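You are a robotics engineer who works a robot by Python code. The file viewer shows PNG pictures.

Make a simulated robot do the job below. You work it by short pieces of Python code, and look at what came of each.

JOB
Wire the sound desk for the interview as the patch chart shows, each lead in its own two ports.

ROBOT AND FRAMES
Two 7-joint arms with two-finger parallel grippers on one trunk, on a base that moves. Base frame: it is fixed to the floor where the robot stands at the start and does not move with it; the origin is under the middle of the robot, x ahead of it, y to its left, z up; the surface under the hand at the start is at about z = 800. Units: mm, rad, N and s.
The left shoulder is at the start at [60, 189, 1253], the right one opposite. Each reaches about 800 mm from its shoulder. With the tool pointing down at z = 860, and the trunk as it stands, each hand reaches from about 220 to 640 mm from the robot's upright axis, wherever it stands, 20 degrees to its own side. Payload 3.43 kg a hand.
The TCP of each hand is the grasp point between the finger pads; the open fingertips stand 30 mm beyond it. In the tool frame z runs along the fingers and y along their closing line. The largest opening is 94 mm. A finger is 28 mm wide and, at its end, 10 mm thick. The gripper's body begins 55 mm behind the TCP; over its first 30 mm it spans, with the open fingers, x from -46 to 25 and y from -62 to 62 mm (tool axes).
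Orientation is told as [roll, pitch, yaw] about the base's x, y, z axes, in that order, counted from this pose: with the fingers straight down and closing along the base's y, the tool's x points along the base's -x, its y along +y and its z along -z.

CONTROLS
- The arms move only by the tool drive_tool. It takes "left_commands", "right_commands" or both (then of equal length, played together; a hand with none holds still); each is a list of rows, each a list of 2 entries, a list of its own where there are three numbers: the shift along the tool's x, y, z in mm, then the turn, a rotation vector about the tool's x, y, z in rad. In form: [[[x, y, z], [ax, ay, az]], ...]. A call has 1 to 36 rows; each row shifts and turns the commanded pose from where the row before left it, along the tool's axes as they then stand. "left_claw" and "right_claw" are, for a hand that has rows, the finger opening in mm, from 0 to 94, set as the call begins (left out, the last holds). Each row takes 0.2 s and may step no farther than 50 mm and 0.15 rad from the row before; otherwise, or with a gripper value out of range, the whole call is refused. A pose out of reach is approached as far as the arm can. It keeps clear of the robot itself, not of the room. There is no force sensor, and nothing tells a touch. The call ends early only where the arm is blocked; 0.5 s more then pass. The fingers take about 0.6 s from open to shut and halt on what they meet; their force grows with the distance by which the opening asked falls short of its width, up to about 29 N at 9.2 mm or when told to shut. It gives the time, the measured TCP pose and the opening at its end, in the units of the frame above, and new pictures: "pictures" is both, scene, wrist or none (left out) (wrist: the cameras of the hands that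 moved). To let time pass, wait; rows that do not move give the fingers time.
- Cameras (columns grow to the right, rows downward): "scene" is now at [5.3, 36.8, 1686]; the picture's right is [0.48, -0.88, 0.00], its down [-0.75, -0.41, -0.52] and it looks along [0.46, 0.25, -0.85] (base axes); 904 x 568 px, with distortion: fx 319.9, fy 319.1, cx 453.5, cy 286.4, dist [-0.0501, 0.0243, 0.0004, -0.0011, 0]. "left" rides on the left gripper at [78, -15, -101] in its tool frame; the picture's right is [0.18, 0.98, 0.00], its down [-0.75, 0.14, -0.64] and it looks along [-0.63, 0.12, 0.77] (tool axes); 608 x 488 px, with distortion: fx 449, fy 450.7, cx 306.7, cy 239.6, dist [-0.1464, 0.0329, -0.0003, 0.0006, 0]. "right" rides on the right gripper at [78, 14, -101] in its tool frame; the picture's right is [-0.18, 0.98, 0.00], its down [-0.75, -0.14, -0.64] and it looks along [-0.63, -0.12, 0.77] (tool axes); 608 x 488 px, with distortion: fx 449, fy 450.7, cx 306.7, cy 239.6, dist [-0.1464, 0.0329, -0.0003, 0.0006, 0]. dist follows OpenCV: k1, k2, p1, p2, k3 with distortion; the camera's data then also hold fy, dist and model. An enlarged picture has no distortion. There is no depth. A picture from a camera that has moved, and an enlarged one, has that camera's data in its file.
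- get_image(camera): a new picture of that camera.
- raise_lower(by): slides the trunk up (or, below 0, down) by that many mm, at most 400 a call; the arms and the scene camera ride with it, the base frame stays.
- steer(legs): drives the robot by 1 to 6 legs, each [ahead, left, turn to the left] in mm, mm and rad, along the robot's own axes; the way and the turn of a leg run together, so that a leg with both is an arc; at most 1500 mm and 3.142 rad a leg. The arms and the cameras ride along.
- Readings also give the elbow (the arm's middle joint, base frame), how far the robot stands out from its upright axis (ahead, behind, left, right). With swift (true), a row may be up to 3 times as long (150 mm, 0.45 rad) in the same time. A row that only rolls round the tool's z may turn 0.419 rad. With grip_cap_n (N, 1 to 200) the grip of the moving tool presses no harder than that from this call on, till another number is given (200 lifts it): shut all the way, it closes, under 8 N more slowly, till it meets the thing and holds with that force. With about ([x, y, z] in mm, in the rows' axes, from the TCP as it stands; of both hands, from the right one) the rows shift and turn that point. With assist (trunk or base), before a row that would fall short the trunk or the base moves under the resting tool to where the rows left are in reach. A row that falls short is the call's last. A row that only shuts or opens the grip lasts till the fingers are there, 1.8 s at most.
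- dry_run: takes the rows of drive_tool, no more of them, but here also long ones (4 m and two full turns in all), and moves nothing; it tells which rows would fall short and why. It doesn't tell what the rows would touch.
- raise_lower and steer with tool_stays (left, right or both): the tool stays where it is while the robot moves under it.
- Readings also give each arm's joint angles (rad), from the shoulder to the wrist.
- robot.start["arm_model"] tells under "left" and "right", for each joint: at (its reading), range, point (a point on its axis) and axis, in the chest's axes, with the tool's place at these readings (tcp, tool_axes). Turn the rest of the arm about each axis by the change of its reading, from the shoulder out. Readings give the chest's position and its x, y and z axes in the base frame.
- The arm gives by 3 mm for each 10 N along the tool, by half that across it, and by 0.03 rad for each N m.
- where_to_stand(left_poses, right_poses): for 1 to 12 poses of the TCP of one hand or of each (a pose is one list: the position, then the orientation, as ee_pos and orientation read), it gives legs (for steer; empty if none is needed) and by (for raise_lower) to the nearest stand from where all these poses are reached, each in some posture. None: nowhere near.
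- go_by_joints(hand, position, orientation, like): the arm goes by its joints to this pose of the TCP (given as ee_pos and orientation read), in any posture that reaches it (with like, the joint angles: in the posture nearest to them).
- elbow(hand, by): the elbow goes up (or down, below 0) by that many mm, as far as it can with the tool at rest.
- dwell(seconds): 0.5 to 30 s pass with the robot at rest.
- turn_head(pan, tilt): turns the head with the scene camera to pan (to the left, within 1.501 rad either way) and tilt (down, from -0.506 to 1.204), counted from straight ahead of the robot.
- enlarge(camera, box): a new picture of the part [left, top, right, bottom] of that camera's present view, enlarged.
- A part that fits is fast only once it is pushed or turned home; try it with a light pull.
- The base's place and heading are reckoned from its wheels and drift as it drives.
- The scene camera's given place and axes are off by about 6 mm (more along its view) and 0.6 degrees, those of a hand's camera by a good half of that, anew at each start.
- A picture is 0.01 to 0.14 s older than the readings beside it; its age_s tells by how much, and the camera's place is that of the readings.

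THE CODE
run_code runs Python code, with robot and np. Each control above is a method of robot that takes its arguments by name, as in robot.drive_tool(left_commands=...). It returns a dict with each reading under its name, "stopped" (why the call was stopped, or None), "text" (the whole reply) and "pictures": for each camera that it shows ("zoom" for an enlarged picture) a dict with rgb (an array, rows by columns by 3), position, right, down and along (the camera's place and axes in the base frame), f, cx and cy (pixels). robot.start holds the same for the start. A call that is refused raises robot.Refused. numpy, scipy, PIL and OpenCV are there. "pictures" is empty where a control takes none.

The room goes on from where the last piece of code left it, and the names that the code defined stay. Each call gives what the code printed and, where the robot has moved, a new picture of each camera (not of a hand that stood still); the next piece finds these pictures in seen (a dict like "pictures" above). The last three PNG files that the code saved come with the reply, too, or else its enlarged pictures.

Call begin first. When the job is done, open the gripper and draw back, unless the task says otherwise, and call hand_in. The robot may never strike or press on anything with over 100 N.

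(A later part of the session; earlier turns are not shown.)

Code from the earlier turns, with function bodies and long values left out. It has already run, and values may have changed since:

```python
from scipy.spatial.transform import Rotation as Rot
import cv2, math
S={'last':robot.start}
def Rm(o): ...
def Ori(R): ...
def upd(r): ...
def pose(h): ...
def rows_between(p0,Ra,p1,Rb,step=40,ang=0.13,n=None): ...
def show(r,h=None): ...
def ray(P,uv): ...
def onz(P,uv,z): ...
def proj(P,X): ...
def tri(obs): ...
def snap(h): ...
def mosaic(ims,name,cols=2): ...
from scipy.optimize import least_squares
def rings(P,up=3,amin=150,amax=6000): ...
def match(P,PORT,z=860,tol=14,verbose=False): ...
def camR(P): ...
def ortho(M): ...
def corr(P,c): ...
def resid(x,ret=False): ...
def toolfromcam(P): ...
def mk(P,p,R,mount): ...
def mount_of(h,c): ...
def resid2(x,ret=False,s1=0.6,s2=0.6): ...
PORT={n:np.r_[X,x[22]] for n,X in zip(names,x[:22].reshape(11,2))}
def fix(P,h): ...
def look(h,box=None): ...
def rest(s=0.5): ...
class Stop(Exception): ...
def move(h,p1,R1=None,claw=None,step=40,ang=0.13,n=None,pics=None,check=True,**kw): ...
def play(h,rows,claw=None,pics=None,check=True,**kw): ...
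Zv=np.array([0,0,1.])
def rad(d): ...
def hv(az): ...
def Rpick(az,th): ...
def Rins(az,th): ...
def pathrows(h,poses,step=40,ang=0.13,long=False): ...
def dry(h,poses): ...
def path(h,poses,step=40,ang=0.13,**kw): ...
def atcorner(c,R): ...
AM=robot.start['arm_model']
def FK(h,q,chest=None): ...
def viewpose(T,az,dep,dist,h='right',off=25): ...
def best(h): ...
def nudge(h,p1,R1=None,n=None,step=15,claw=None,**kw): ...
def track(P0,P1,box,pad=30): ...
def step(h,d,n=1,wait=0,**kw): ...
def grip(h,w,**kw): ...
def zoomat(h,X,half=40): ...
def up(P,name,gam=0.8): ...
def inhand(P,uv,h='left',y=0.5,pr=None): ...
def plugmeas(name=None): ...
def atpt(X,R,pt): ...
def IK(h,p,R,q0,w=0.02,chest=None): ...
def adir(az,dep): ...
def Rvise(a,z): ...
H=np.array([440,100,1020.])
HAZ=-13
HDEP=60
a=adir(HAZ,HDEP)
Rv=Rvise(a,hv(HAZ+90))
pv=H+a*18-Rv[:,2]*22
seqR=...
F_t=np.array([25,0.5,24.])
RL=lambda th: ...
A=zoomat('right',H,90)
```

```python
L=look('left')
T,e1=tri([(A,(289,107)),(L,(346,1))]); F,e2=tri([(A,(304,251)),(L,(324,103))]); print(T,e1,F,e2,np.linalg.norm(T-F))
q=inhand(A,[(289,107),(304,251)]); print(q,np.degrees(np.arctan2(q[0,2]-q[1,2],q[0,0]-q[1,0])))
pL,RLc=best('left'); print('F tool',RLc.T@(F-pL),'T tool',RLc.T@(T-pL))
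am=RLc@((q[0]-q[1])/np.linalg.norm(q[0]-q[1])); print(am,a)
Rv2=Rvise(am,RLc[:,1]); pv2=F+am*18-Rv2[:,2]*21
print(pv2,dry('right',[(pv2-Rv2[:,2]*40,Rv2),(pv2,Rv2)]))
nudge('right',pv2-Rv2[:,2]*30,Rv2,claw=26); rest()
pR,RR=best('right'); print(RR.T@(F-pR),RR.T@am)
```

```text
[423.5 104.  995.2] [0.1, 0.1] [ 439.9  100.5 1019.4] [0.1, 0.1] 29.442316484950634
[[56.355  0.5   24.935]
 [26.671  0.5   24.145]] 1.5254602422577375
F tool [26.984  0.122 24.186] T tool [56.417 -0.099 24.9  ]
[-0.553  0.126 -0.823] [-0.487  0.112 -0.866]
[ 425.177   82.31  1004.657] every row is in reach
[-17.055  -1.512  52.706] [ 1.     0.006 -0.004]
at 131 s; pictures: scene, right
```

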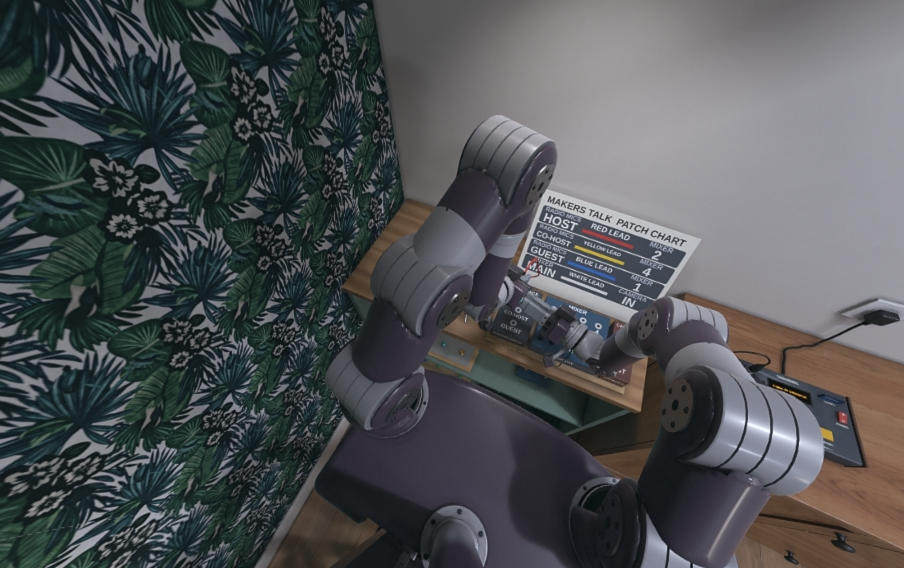

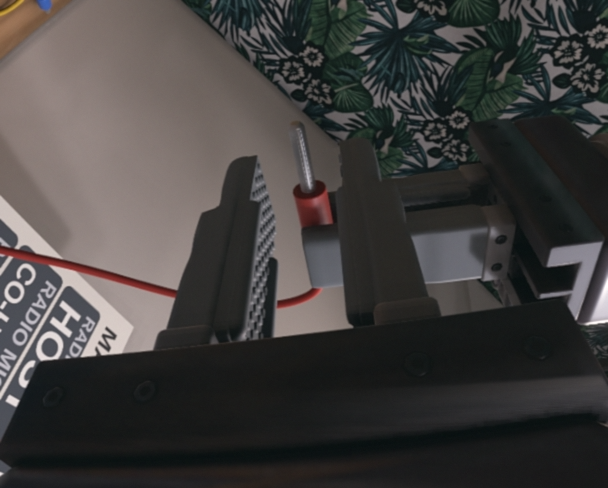

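```python
T_L=RLc.T@(T-pL); F_L=RLc.T@(F-pL)
def relstate():
    pL,RLc=best('left'); pR,RR=best('right')
    F=pL+RLc@F_L; T=pL+RLc@T_L
    return RR.T@(F-pR),RR.T@(T-pR),RR
f,t,RR=relstate(); d=RR@(f-np.array([-18,0,21.])); step('right',d,n=4,wait=0.5)
print(relstate()[:2])
A=look('right',[200,70,420,246]); B=look('left',[200,0,420,176]); 
im=A['rgb'].copy()
cv2.polylines(im,[proj(A,[A['tcp']+A['R']@np.array(v) for v in [(12,0,21),(-18,0,21)]]).round().astype(np.int32)],False,(255,255,0),1)
mosaic([im,B],'m.png')
```

```text
(array([-17.964,   0.682,  21.243]), array([11.475,  0.904, 20.884]))
at 133 s; pictures: scene, right, m.png
```

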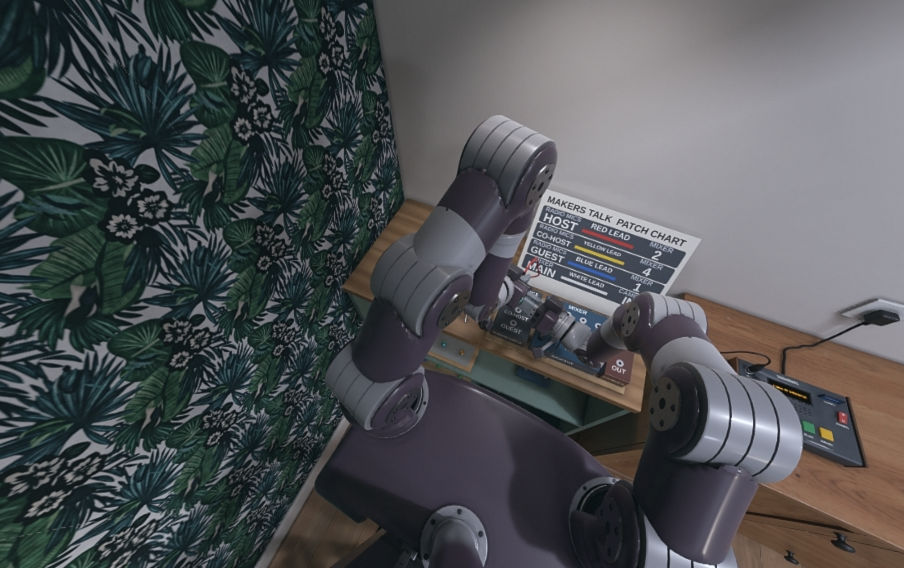

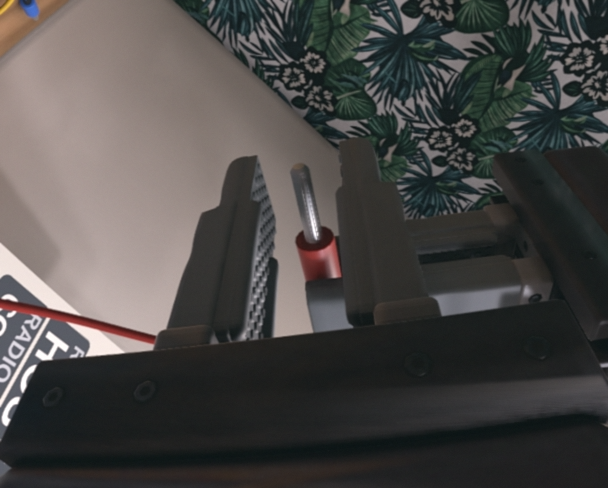

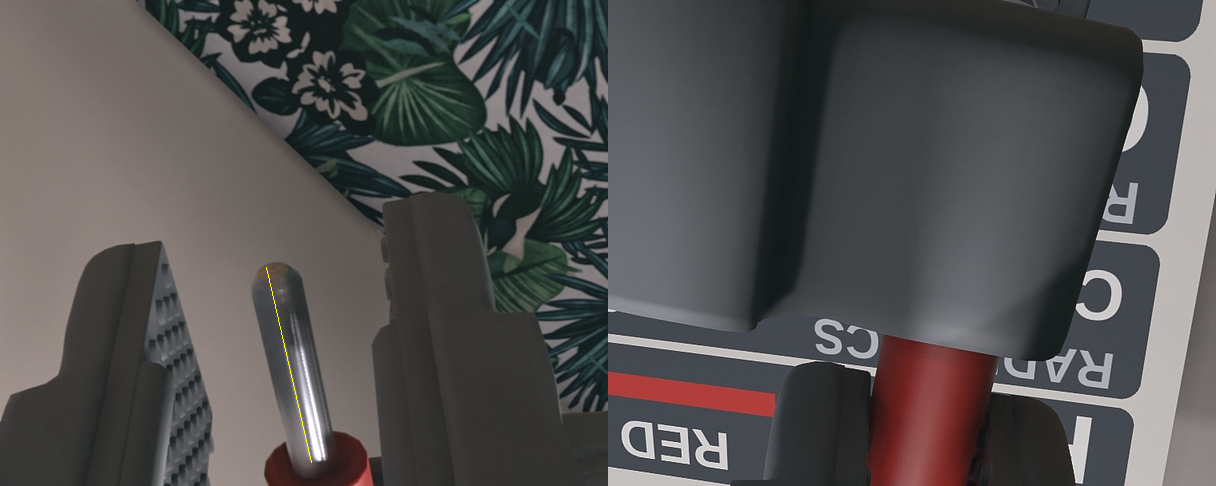

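```python
pL,RLc=best('left'); Fw=pL+RLc@F_L; Tw=pL+RLc@T_L
grip('right',0); rest(1.0); print(S['last']['right_width'])
A=look('right',[200,70,420,246])
grip('left',28); rest(1.0)
B=look('right',[200,120,420,296]); C=look('left',[200,40,420,216]); mosaic([A,B,C],'m.png',3); show(S['last'])
```

```text
right width 4.7 None
4.7
left width 27.5 None
left [436.7, 100.3, 1055.6] [-0.006, -0.941, -0.222] w 27.5 q [-0.23, 0.696, 0.145, 2.515, 0.0, -1.155, 0.003]
right [425.0, 82.6, 1003.3] [1.57, -0.969, -0.227] w 4.7 q [-0.223, 0.848, 1.035, 1.143, -1.121, -1.52, 0.705]
t 136.6 stopped None chest [2.6, 0.5, 1246.3]
at 137 s; pictures: scene, right, left, m.png
```

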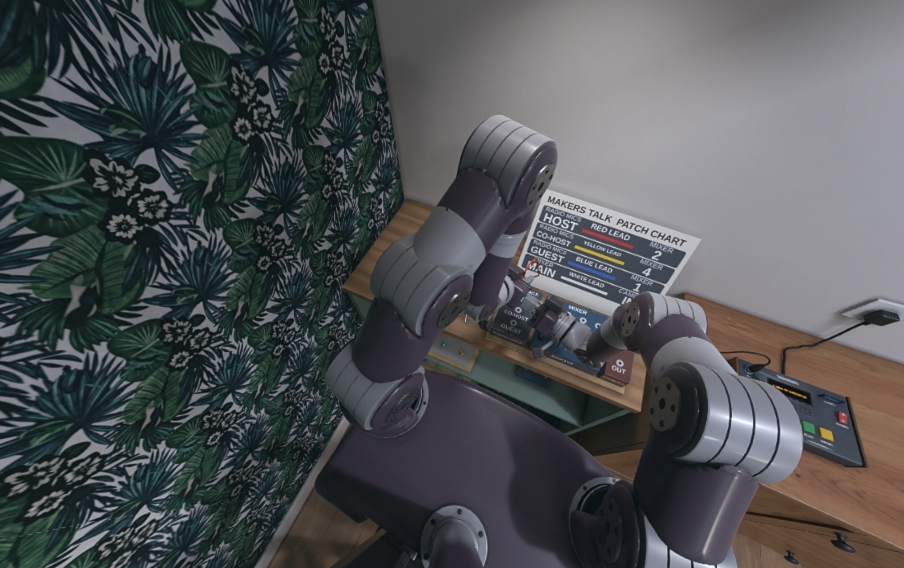

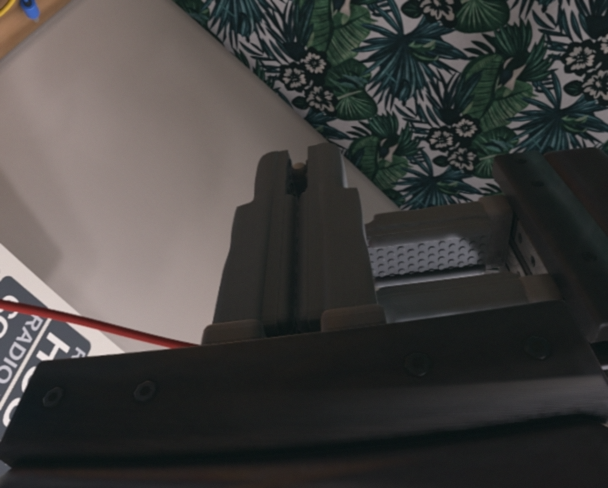

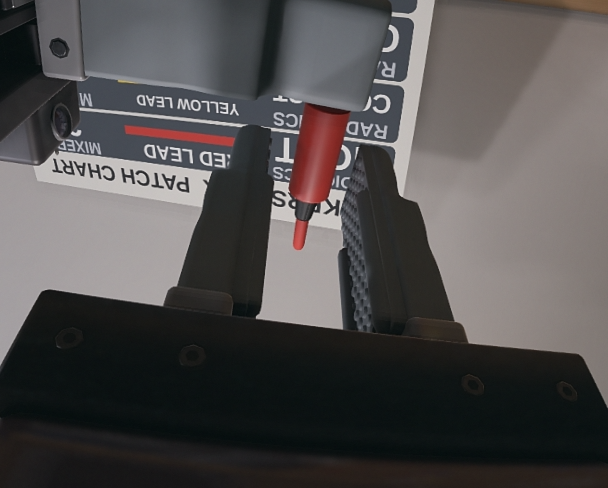

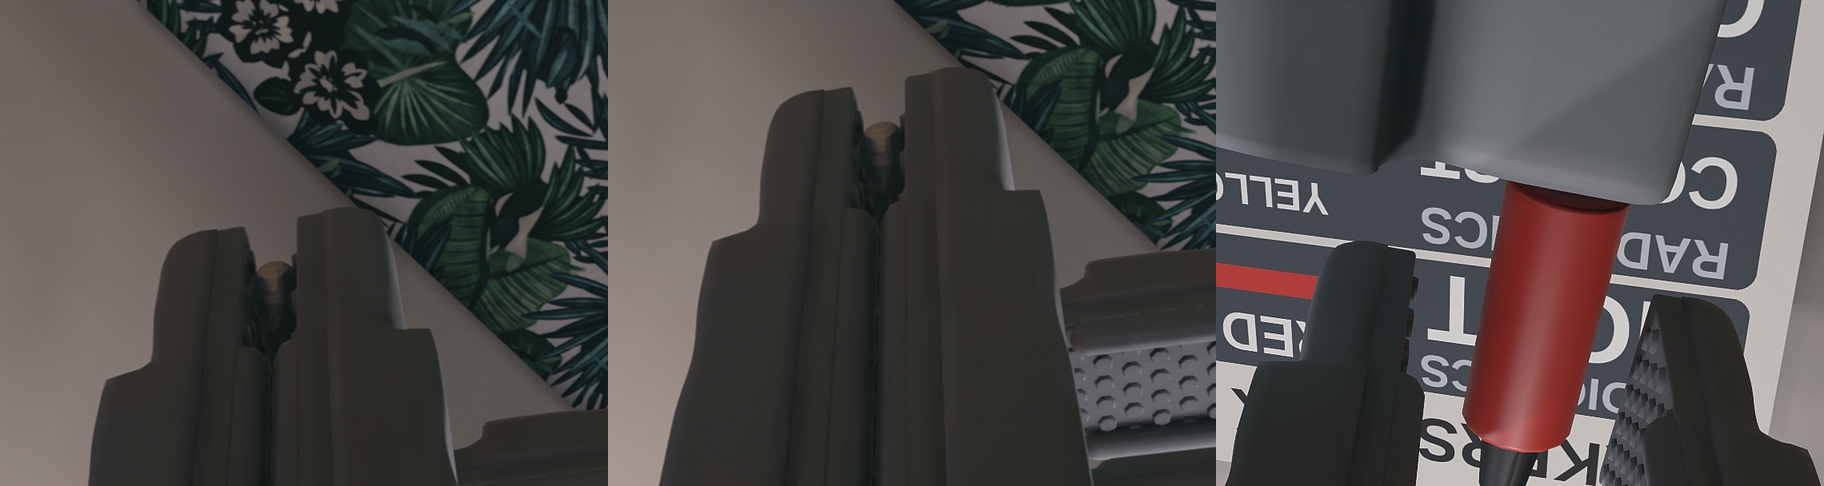

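```python
aw=(Tw-Fw)/np.linalg.norm(Tw-Fw); yw=RLc[:,1]-aw*(aw@RLc[:,1]); yw/=np.linalg.norm(yw)
def Rgrasp(a,y,th):
    n=np.cross(a,y); c,s=math.cos(rad(th)),math.sin(rad(th))
    return np.stack([c*a-s*n,y,s*a+c*n],1)
print(Ori(Rgrasp(aw,yw,1.5)),Ori(RLc))
FG=np.array([9.9,0.5,38.9])
def swing(Fw,aw,yw,th0,F0,th1=55,k=4):
    seq=[]
    for i in range(1,k+1):
        u=i/k; R=Rgrasp(aw,yw,th0+(th1-th0)*u); Ft=F0+(FG-F0)*u
        seq.append(atpt(Fw-aw*(4*math.sin(math.pi*u)+2*(u==1)),R,Ft))
    return seq
seq=swing(Fw,aw,yw,1.5,F_L); print(dry('left',seq))
path('left',seq,step=10,ang=0.06); rest(); show(S['last'])
pL,RLn=best('left'); print(RLn.T@(Fw-pL),RLn.T@aw)
C=look('left',[200,40,420,216]); up(C,'a.png')
```

```text
[-0.017 -0.939 -0.21 ] [-0.006 -0.941 -0.222]
every row is in reach
left [451.8, 100.7, 1060.5] [-0.016, -0.005, -0.219] w 27.5 q [-0.216, 0.757, -0.188, 2.012, 0.03, 0.553, -0.028]
right [425.1, 82.2, 1003.4] [1.57, -0.969, -0.227] w 4.7 q [-0.222, 0.846, 1.035, 1.145, -1.122, -1.52, 0.705]
t 140.6 stopped None chest [2.2, -0.3, 1246.7]
[11.56  -0.678 40.239] [0.573 0.007 0.819]
at 141 s; pictures: scene, left, a.png
```

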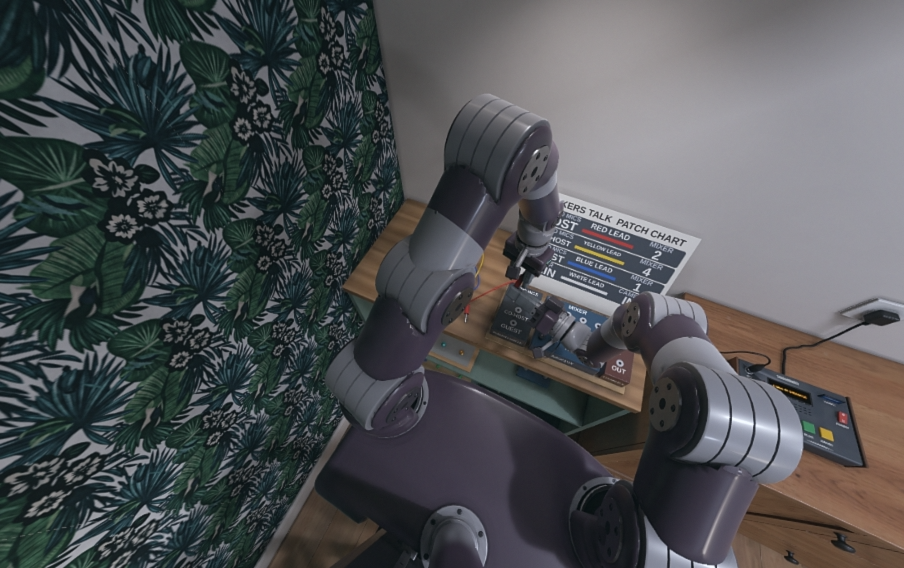

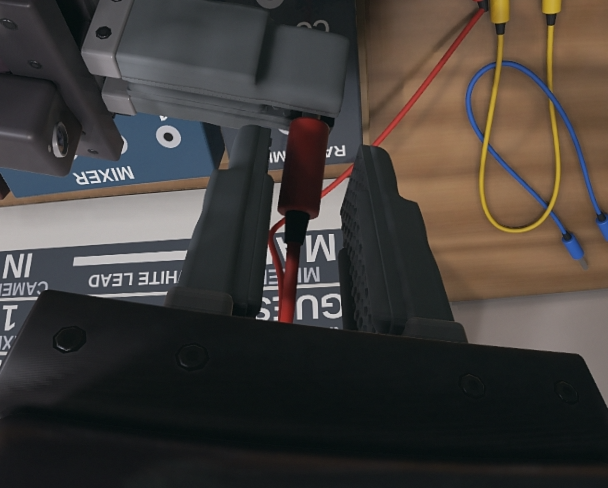

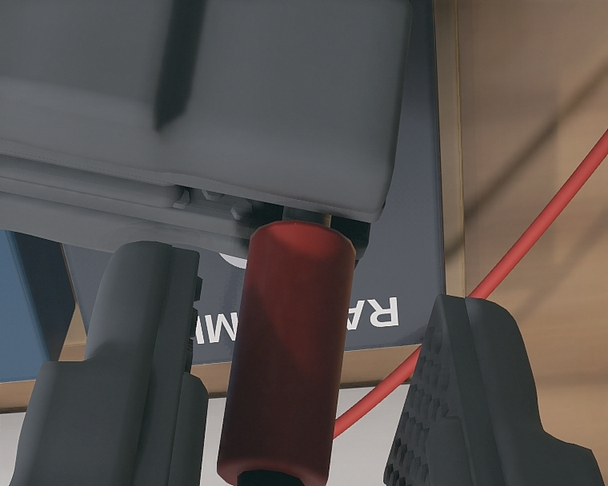

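```python
def onaxisplane(P,uv,Ft,at):
    # intersect rays with the plane that holds the plug axis and the tool's y
    n=np.cross(at,[0,1,0]); o=P['R'].T@(P['position']-P['tcp']); v=ray(P,uv)@P['R']
    return o+v*(((Ft-o)@n)/(v@n))[:,None]
q=onaxisplane(C,[(303,245),(272,472)],RLn.T@(Fw-pL),RLn.T@aw); print(q)
dy=q[:,1].mean()-0.5
step('left',RLn@np.array([0,dy,0])+aw*2,n=1,wait=0.5)
C=look('left',[200,40,420,216]); up(C,'a.png')
pL,RLn=best('left'); print(RLn.T@(Fw-pL))
```

```text
[[11.402 -1.009 40.014]
 [-6.395 -1.452 14.587]]
[ 9.559  0.911 39.602]
at 142 s; pictures: scene, a.png
```

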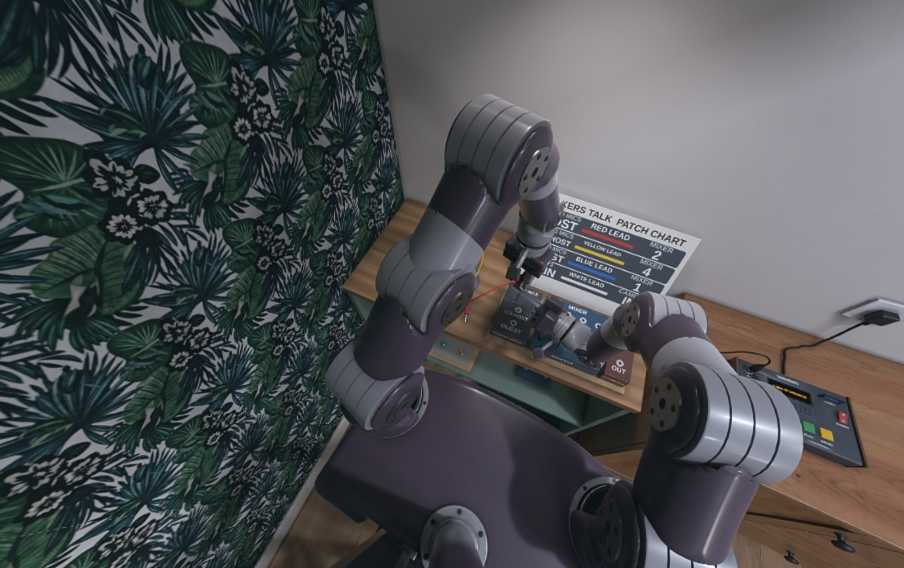

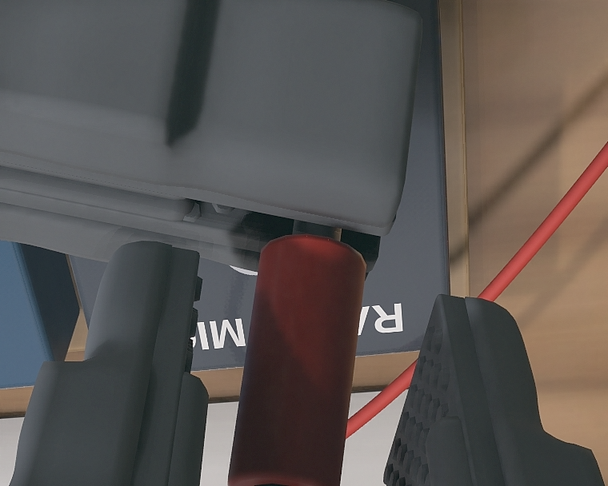

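```python
grip('left',0); rest(1.0)
grip('right',50); rest(0.5)
pR,RR=best('right'); move('right',pR-RR[:,2]*110,RR,step=25); rest(); show(S['last'])
A=zoomat('right',Fw,70); up(A,'a.png',0.6); L=look('left',[240,20,400,148]); up(L,'b.png',0.7)
```

```text
left width 12.7 None
right width 50.3 None
left [447.9, 99.6, 1060.1] [-0.016, -0.003, -0.219] w 12.6 q [-0.22, 0.757, -0.187, 2.016, 0.03, 0.55, -0.024]
right [403.0, -25.6, 1004.1] [1.568, -0.966, -0.226] w 50.3 q [0.122, 0.801, 1.089, 1.218, -1.464, -1.566, 0.634]
t 146.6 stopped None chest [2.1, -0.8, 1246.7]
at 147 s; pictures: scene, right, left, a.png, b.png
```

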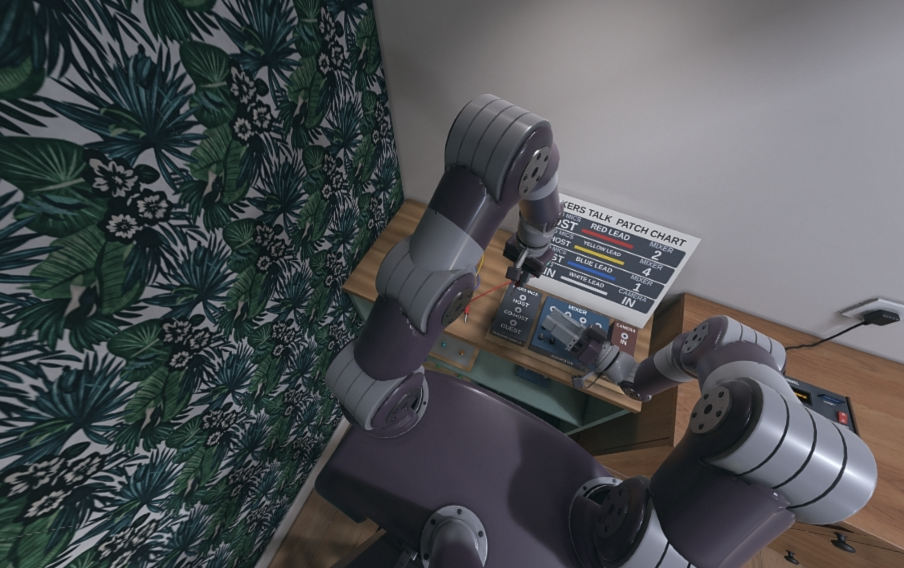

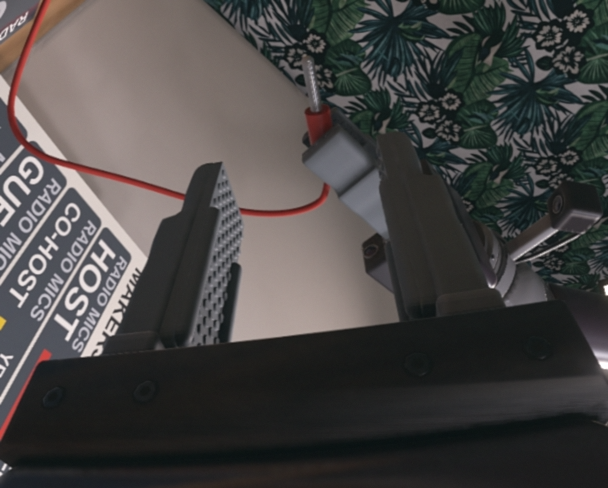

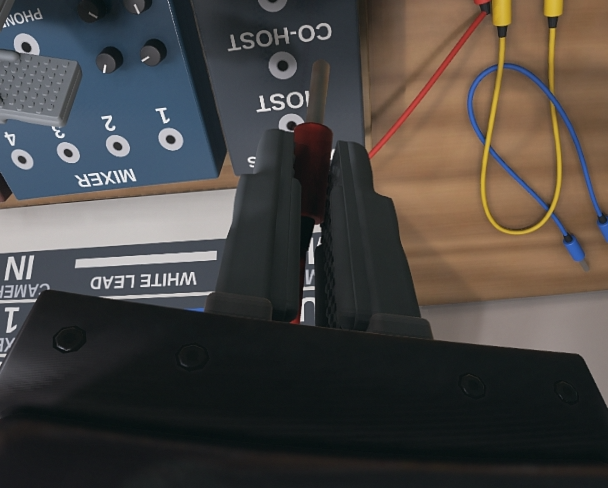

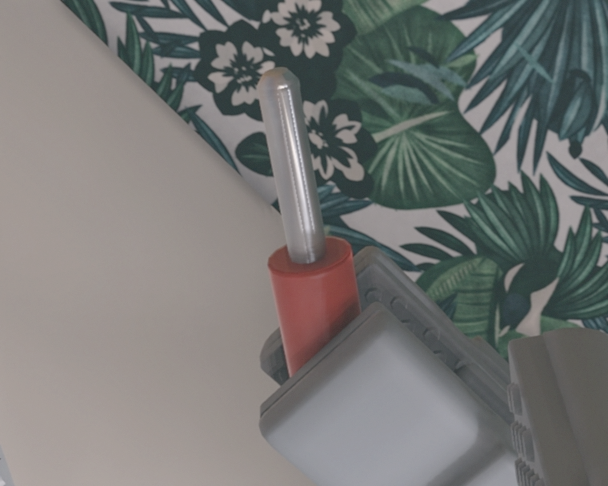

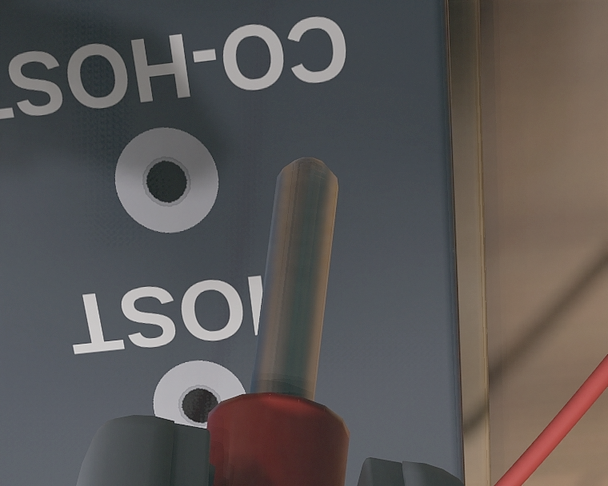

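```python
pL,RLc=best('left')
def measure(A,L,tA,fA,tL,fL):
    pL,RLc=L['tcp'],L['R']
    T,e1=tri([(A,tA),(L,tL)]); F,e2=tri([(A,fA),(L,fL)])
    T_=RLc.T@(T-pL);F_=RLc.T@(F-pL); a=(T_-F_)/np.linalg.norm(T_-F_)
    print('T',T_,e1,'F',F_,e2,'len',np.linalg.norm(T_-F_).round(2),'theta',np.degrees(np.arctan2(a[2],a[0])).round(1),'side',np.degrees(a[1]).round(1))
    return T_,F_
T_L,F_L=measure(A,L,(277,72),(309,257),(311,166),(281,429))
q=inhand(A,[(277,72),(309,257)]); print(q,np.degrees(np.arctan2(q[0,2]-q[1,2],q[0,0]-q[1,0])))
def viewR(T,az,dep,dist): return viewpose(T,az,dep,dist)
vp=viewpose(PORT['2']+[0,0,15],75,20,340); print(vp[0])
print(dry('right',[(pose('right')[0]-[0,150,-30],pose('right')[1]),vp]))
```

```text
T [26.557  0.777 63.714] [0.1, 0.1] F [ 9.352  0.804 39.272] [0.3, 0.3] len 29.89 theta 54.9 side -0.1
[[26.494  0.5   63.724]
 [ 9.163  0.5   39.24 ]] 54.708002703946164
[ 478.736 -235.441  976.112]
every row is in reach
at 147 s; pictures: scene
```

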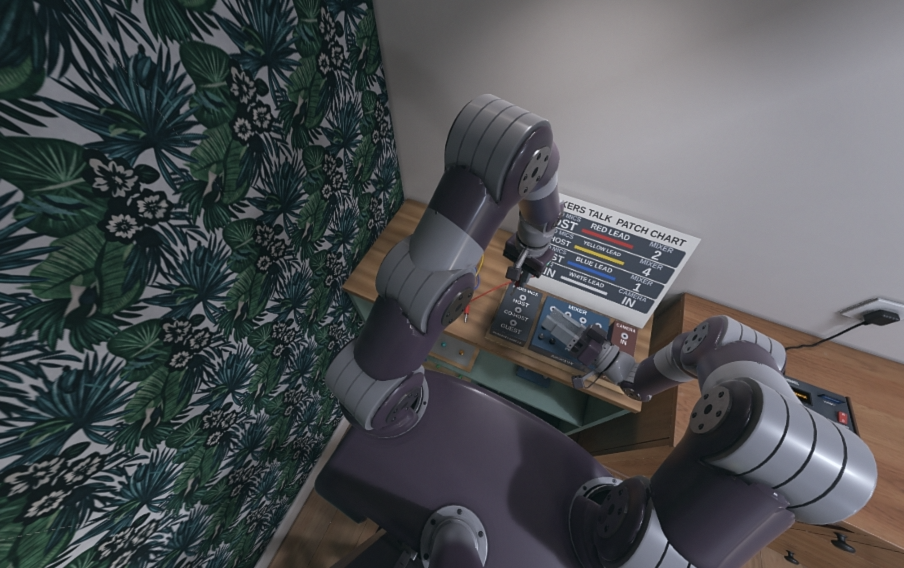

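```python
path('right',[(pose('right')[0]-[0,150,-30],pose('right')[1]),vp],claw=80)
def Rup(az,T_L,F_L):
    a=(T_L-F_L); th=np.degrees(np.arctan2(a[2],a[0])); return Rins(az,th)
Ri=Rup(-10,T_L,F_L)
pL,RLc=best('left'); Tw=pL+RLc@T_L
seq=[atpt(Tw+[15,0,-15],Rup(HAZ,T_L,F_L),T_L),atpt(PORT['2']+[-10,10,60],Ri,T_L),atpt(PORT['2']+[0,0,12],Ri,T_L)]
path('left',seq,step=15,ang=0.06); rest(); show(S['last'])
A=zoomat('right',PORT['2']+[0,0,20],45); L=look('left',[240,10,400,138]); up(A,'a.png'); up(L,'b.png')
```

```text
left [515.1, -53.5, 938.8] [0.007, -0.613, -0.179] w 12.6 q [-0.579, 1.101, -0.031, 1.808, 0.656, -0.386, -0.286]
right [474.7, -233.8, 973.5] [-0.009, -0.785, 1.438] w 80.0 q [0.445, 0.688, 0.892, 0.991, -2.262, -1.068, 0.62]
t 156.8 stopped None chest [2.8, -1.1, 1241.7]
at 157 s; pictures: scene, right, left, a.png, b.png
```

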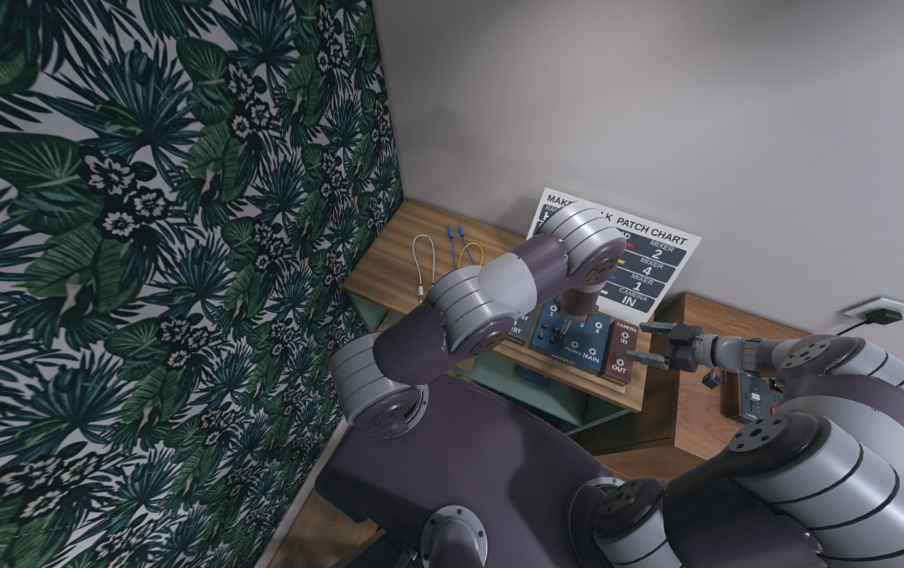

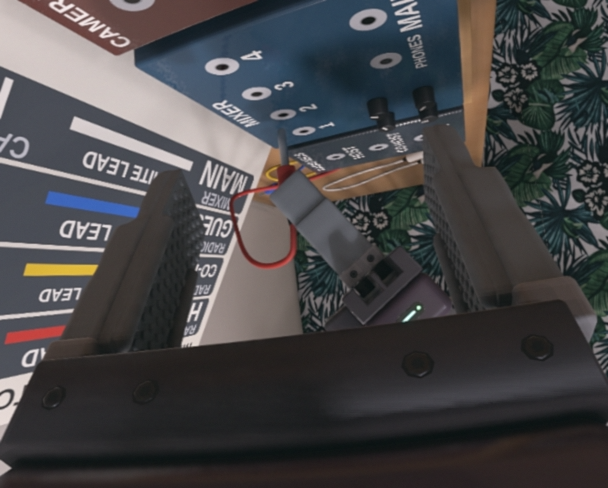

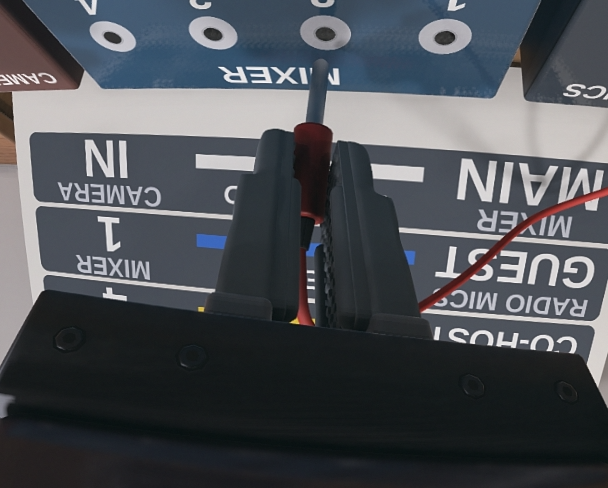

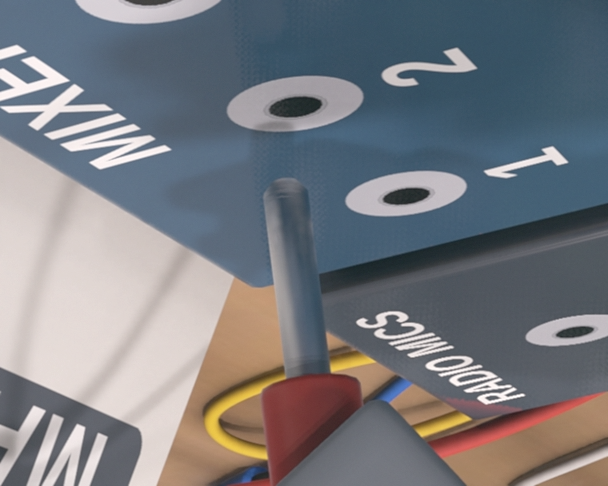

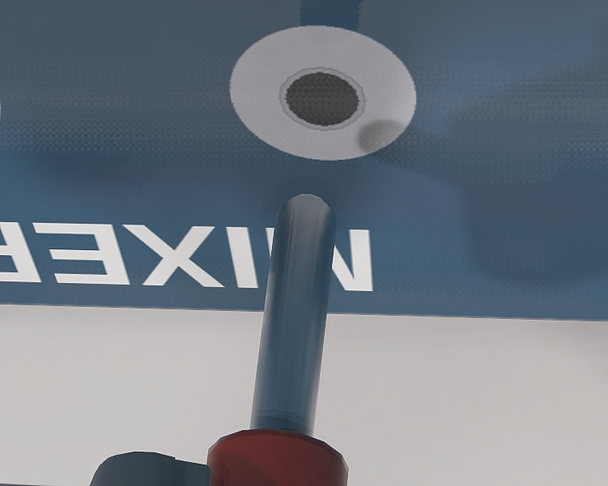

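```python
def offs(A,L,hA,tA,fA,hL,tL,fL):
    Hh,e0=tri2([(A,hA),(L,hL)]);T,e1=tri2([(A,tA),(L,tL)]);F,e2=tri2([(A,fA),(L,fL)])
    a=(T-F)/np.linalg.norm(T-F)
    print('hole',Hh,e0,'tip-hole',T-Hh,e1,'lean deg',np.degrees(a[:2]),e2,'len',np.linalg.norm(T-F).round(1))
    return Hh,T,F
def tri2(obs):
    A=np.zeros((3,3));b=np.zeros(3);L=[]
    for P,uv in obs:
        v=ray(P,uv)[0];M=np.eye(3)-np.outer(v,v);A+=M;b+=M@P['position'];L.append((M,P['position']))
    X=np.linalg.solve(A,b)
    return X,round(float(max(np.linalg.norm(M@(X-p)) for M,p in L)),2)
Hh,T,F=offs(A,L,(296,105),(285,183),(311,392),(322,98),(306,203),(277,465))
print(PORT['2'], L['R'].T@(T-L['tcp']), T_L)
```

```text
hole [526.288 -54.689 860.588] 0.57 tip-hole [ 2.69  -0.548 10.75 ] 0.38 lean deg [ 0.164 -0.174] 0.24 len 29.9
[527.161 -54.025 860.392] [26.951  0.239 63.892] [26.557  0.777 63.714]
at 157 s; pictures: none, as the robot has not moved
```

```python
def tr(P0,P1,c,wh,pad=70):
    H_,W_=P0['rgb'].shape[:2]
    box=(int(max(0,c[0]+wh[0])),int(max(0,c[1]+wh[1])),int(min(W_,c[0]+wh[2])),int(min(H_,c[1]+wh[3])))
    l,t,r,b=box; g0=P0['rgb'].astype(np.float32); g1=P1['rgb'].astype(np.float32)
    l2,t2=max(0,l-pad),max(0,t-pad)
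    m=cv2.matchTemplate(g1[t2:b+pad,l2:r+pad],g0[t:b,l:r],cv2.TM_CCOEFF_NORMED); _,v,_,(i,j)=cv2.minMaxLoc(m)
    def sub(a,b_,c): return 0.5*(a-c)/(a-2*b_+c)
    try: di=sub(m[j,i-1],m[j,i],m[j,i+1]); dj=sub(m[j-1,i],m[j,i],m[j+1,i])
    except IndexError: di=dj=0
    return np.array([l2+i+di-l,t2+j+dj-t]),v
def boxof(h,X,half):
    P=look(h); u=proj(P,X)[0]; hw=half*608/488
    l=np.clip(u[0]-hw,0,608-2*hw); t=np.clip(u[1]-half,0,488-2*half)
    return [l,t,l+2*hw,t+2*half]
BR=boxof('right',PORT['2']+[0,0,20],45); BL=[240,10,400,138]
REF=dict(A=A,L=L,hA=np.array((296,105.)),tA=np.array((285,183.)),fA=np.array((311,392.)),hL=np.array((322,98.)),tL=np.array((306,203.)),BR=BR,BL=BL)
def sense(save=True):
    A=look('right',REF['BR']); L=look('left',REF['BL'])
    s1,v1=tr(REF['A'],A,REF['hA'],(-60,-32,60,8),40); s2,v2=tr(REF['A'],A,REF['fA'],(-40,-30,45,50),110); s3,v3=tr(REF['L'],L,REF['hL'],(-60,-45,60,30),110)
    Hh,e0=tri2([(A,REF['hA']+s1),(L,REF['hL']+s3)]); T,e1=tri2([(A,REF['tA']+s2),(L,REF['tL'])])
    print('tip-hole',(T-Hh).round(2),'q',np.round([v1,v2,v3],2),e0,e1)
    if save:
        a=A['rgb'].copy(); l=L['rgb'].copy()
        for im,pts in ((a,[REF['hA']+s1,REF['tA']+s2]),(l,[REF['hL']+s3,REF['tL']])):
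            for u in pts: cv2.drawMarker(im,tuple(int(round(k)) for k in u),(255,255,0),cv2.MARKER_CROSS,9,1)
        mosaic([a,l],'m.png')
    return T-Hh,min(v1,v2,v3)
def servo(hgt=5,tol=0.45,it=6):
    for i in range(it):
        d,v=sense()
        if v<0.55: print('poor track'); return d
        if np.hypot(d[0],d[1])<tol and abs(d[2]-hgt)<1.5: return d
        m=-d*0.7; m[2]=(hgt-d[2])*0.85 if abs(d[2]-hgt)>1.0 else 0
        step('left',np.clip(m,-6,6),wait=0.5)
    return sense()[0]
d=servo()
```

```text
tip-hole [ 2.69 -0.55 10.75] q [1. 1. 1.] 0.57 0.38
tip-hole [-0.43  0.11  6.14] q [1.   0.64 0.91] 0.76 1.19
at 158 s; pictures: scene, left, m.png
```

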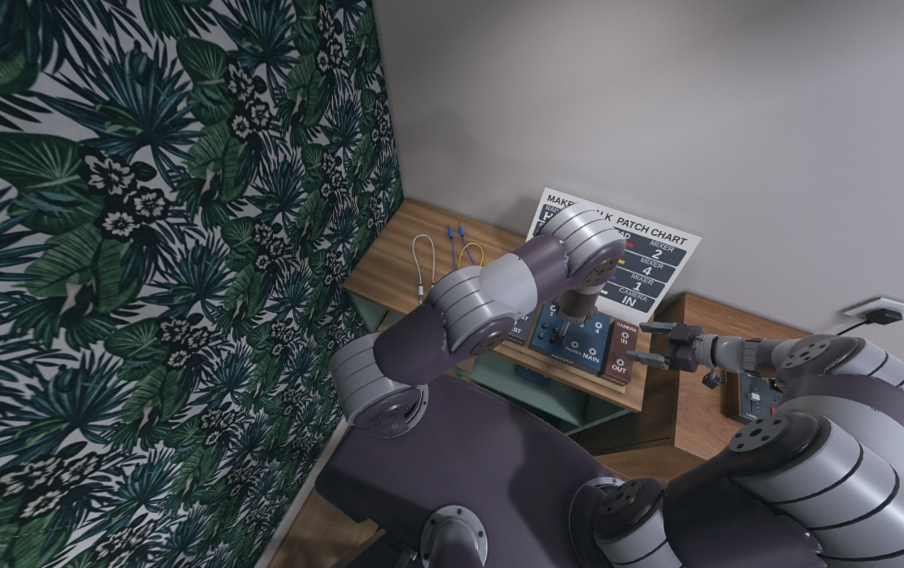

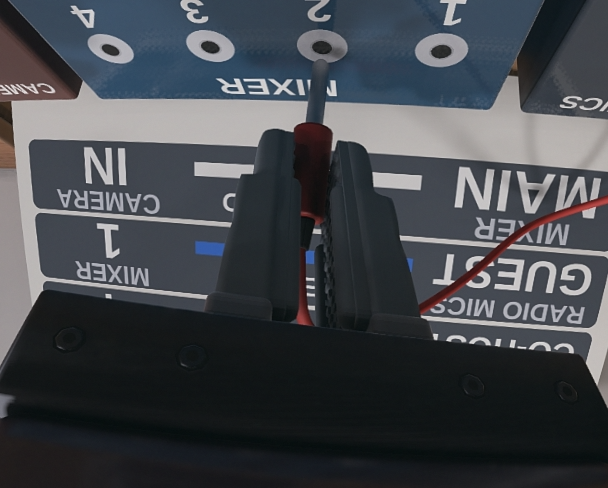

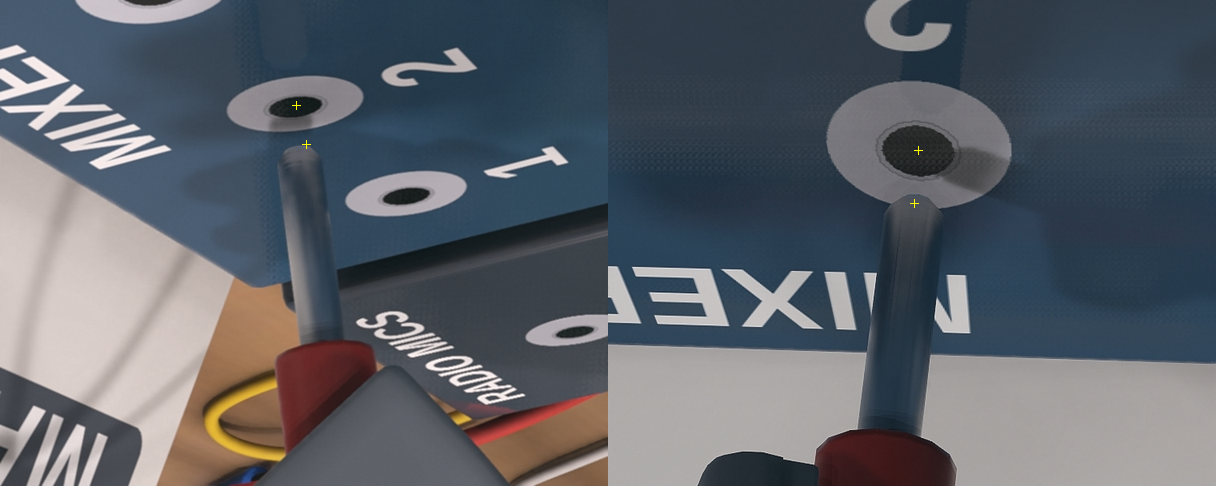

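```python
def trplug(P0,P1,t,f,pad=130):
    t=np.array(t,float);f=np.array(f,float); u=(f-t)/np.linalg.norm(f-t); n=np.array([-u[1],u[0]]); k=np.linalg.norm(f-t)/28
    poly=[f-u*9*k+n*2.3*k,f-u*1*k+n*2.3*k,f+n*5.8*k,f+u*13*k+n*5.8*k,f+u*13*k-n*5.8*k,f-n*5.8*k,f-u*1*k-n*2.3*k,f-u*9*k-n*2.3*k]
    M=np.zeros(P0['rgb'].shape[:2],np.uint8); cv2.fillPoly(M,[np.round(poly).astype(np.int32)],1)
    ys,xs=np.nonzero(M); l,r,tt,b=xs.min(),xs.max()+1,ys.min(),ys.max()+1
    g0=cv2.GaussianBlur(P0['rgb'].astype(np.float32),(0,0),1); g1=cv2.GaussianBlur(P1['rgb'].astype(np.float32),(0,0),1)
    g1=cv2.copyMakeBorder(g1,0,40,0,0,cv2.BORDER_REPLICATE)
    l2,t2=max(0,l-pad),max(0,tt-pad); mk_=np.repeat(M[tt:b,l:r,None],3,2).astype(np.float32)
    m=cv2.matchTemplate(g1[t2:b+pad,l2:r+pad],g0[tt:b,l:r],cv2.TM_CCOEFF_NORMED,mask=mk_); m=np.nan_to_num(m,nan=0,posinf=0,neginf=0)
    _,v,_,(i,j)=cv2.minMaxLoc(m)
    return np.array([l2+i-l,t2+j-tt],float),v
def sense(save=True):
    A=look('right',REF['BR']); L=look('left',REF['BL'])
    s1,v1=tr(REF['A'],A,REF['hA'],(-60,-32,60,8),40); s2,v2=trplug(REF['A'],A,REF['tA'],REF['fA']); s3,v3=tr(REF['L'],L,REF['hL'],(-60,-45,60,30),110)
    Hh,e0=tri2([(A,REF['hA']+s1),(L,REF['hL']+s3)]); T,e1=tri2([(A,REF['tA']+s2),(L,REF['tL'])])
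    print('tip-hole',(T-Hh).round(2),'q',np.round([v1,v2,v3],2),e0,e1)
    if save:
        a=A['rgb'].copy(); l=L['rgb'].copy()
        for im,pts in ((a,[REF['hA']+s1,REF['tA']+s2]),(l,[REF['hL']+s3,REF['tL']])):
            for u in pts: cv2.drawMarker(im,tuple(int(round(k)) for k in u),(255,255,0),cv2.MARKER_CROSS,9,1)
        mosaic([a,l],'m.png')
    return T-Hh,min(v1,v2,v3)
d=servo(hgt=5,tol=0.55)
z0=best('left')[0].copy(); d0=d.copy()
if np.hypot(d[0],d[1])<0.8:
    step('left',(0,0,-d[2]-5),n=4,wait=0.5); print(best('left')[0]-z0)
    mosaic([look('right',BR),look('left',BL)],'n.png')
```

```text
tip-hole [0.45 0.17 6.24] q [1.   1.   0.91] 0.76 0.57
[  0.18   -0.571 -13.327]
at 160 s; pictures: scene, left, m.png, n.png
```

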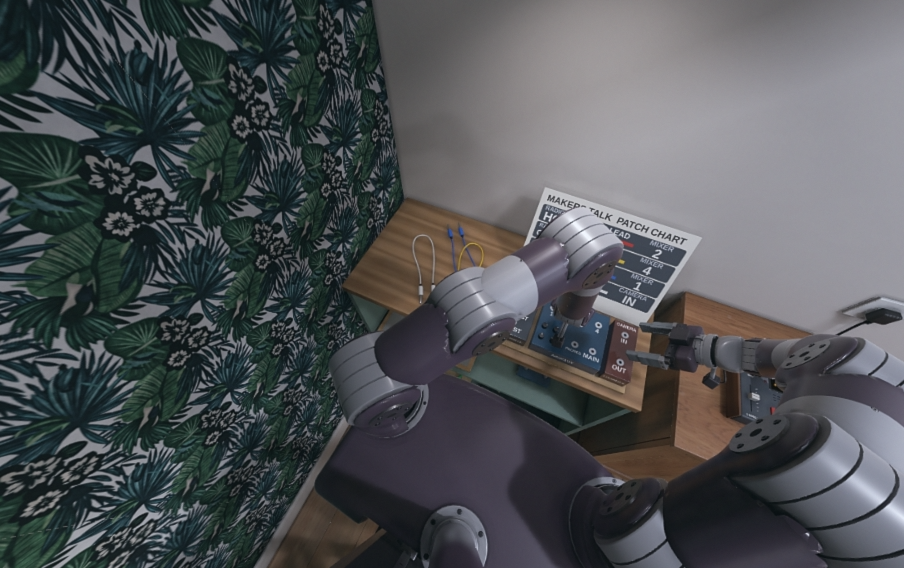

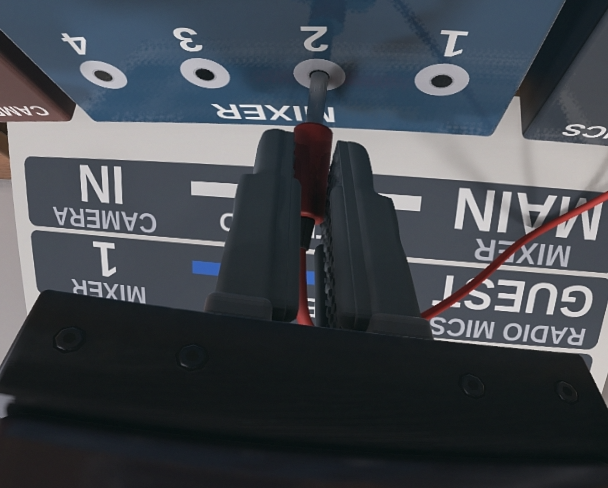

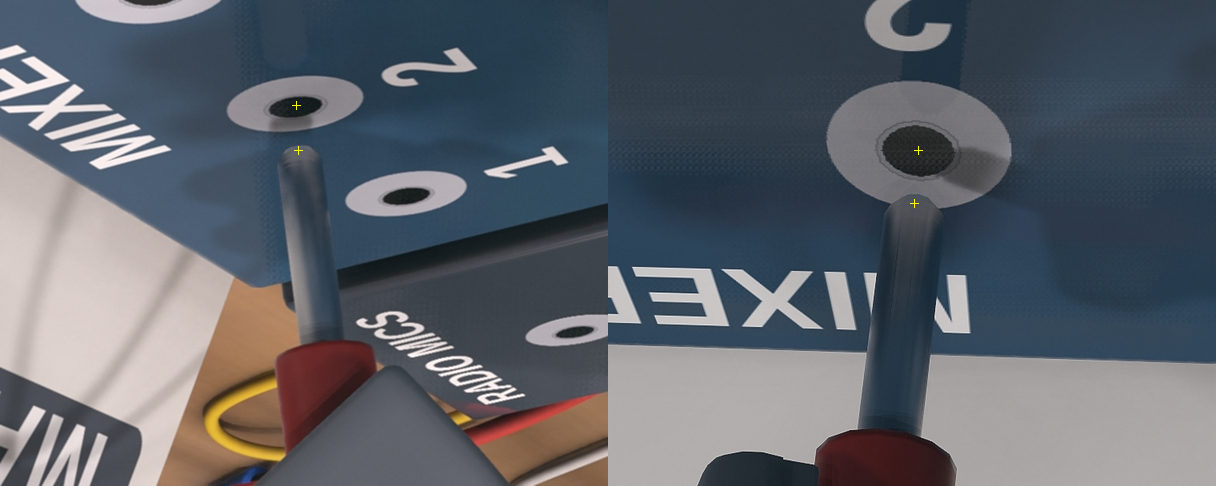

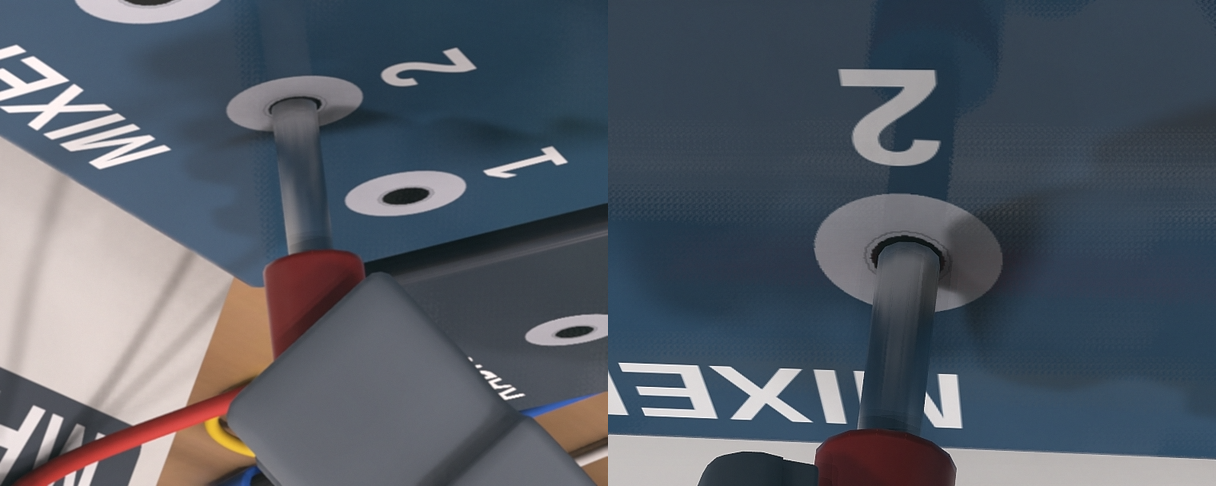

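```python
def depth():
    A=look('right',REF['BR']); s1,v1=tr(REF['A'],A,REF['hA'],(-68,-34,68,-10),30)
    p,R=best('left'); return (p+R@F_L-PORT[CUR]).round(1),A
CUR='2'
ims=[]
for dz in (5,5,4,3,3,2):
    step('left',(0,0,-dz),n=2,wait=0.5); f,A=depth(); print(dz,f,S['last']['left_orientation'],S['last']['left_width']); ims.append(A)
mosaic(ims,'m.png',3)
```

```text
5 [-0.1  0.1 20.3] [0.004, -0.612, -0.18] 12.6
5 [-0.6  0.3 16.1] [-0.001, -0.613, -0.181] 12.6
4 [-0.6  0.9 12.2] [0.001, -0.613, -0.181] 12.6
3 [-0.8  0.5 11.8] [0.004, -0.622, -0.18] 12.6
3 [-0.9  0.3  7.5] [0.006, -0.616, -0.181] 12.6
2 [-1.2 -0.3  6.2] [0.007, -0.616, -0.18] 12.6
at 167 s; pictures: scene, left, m.png
```

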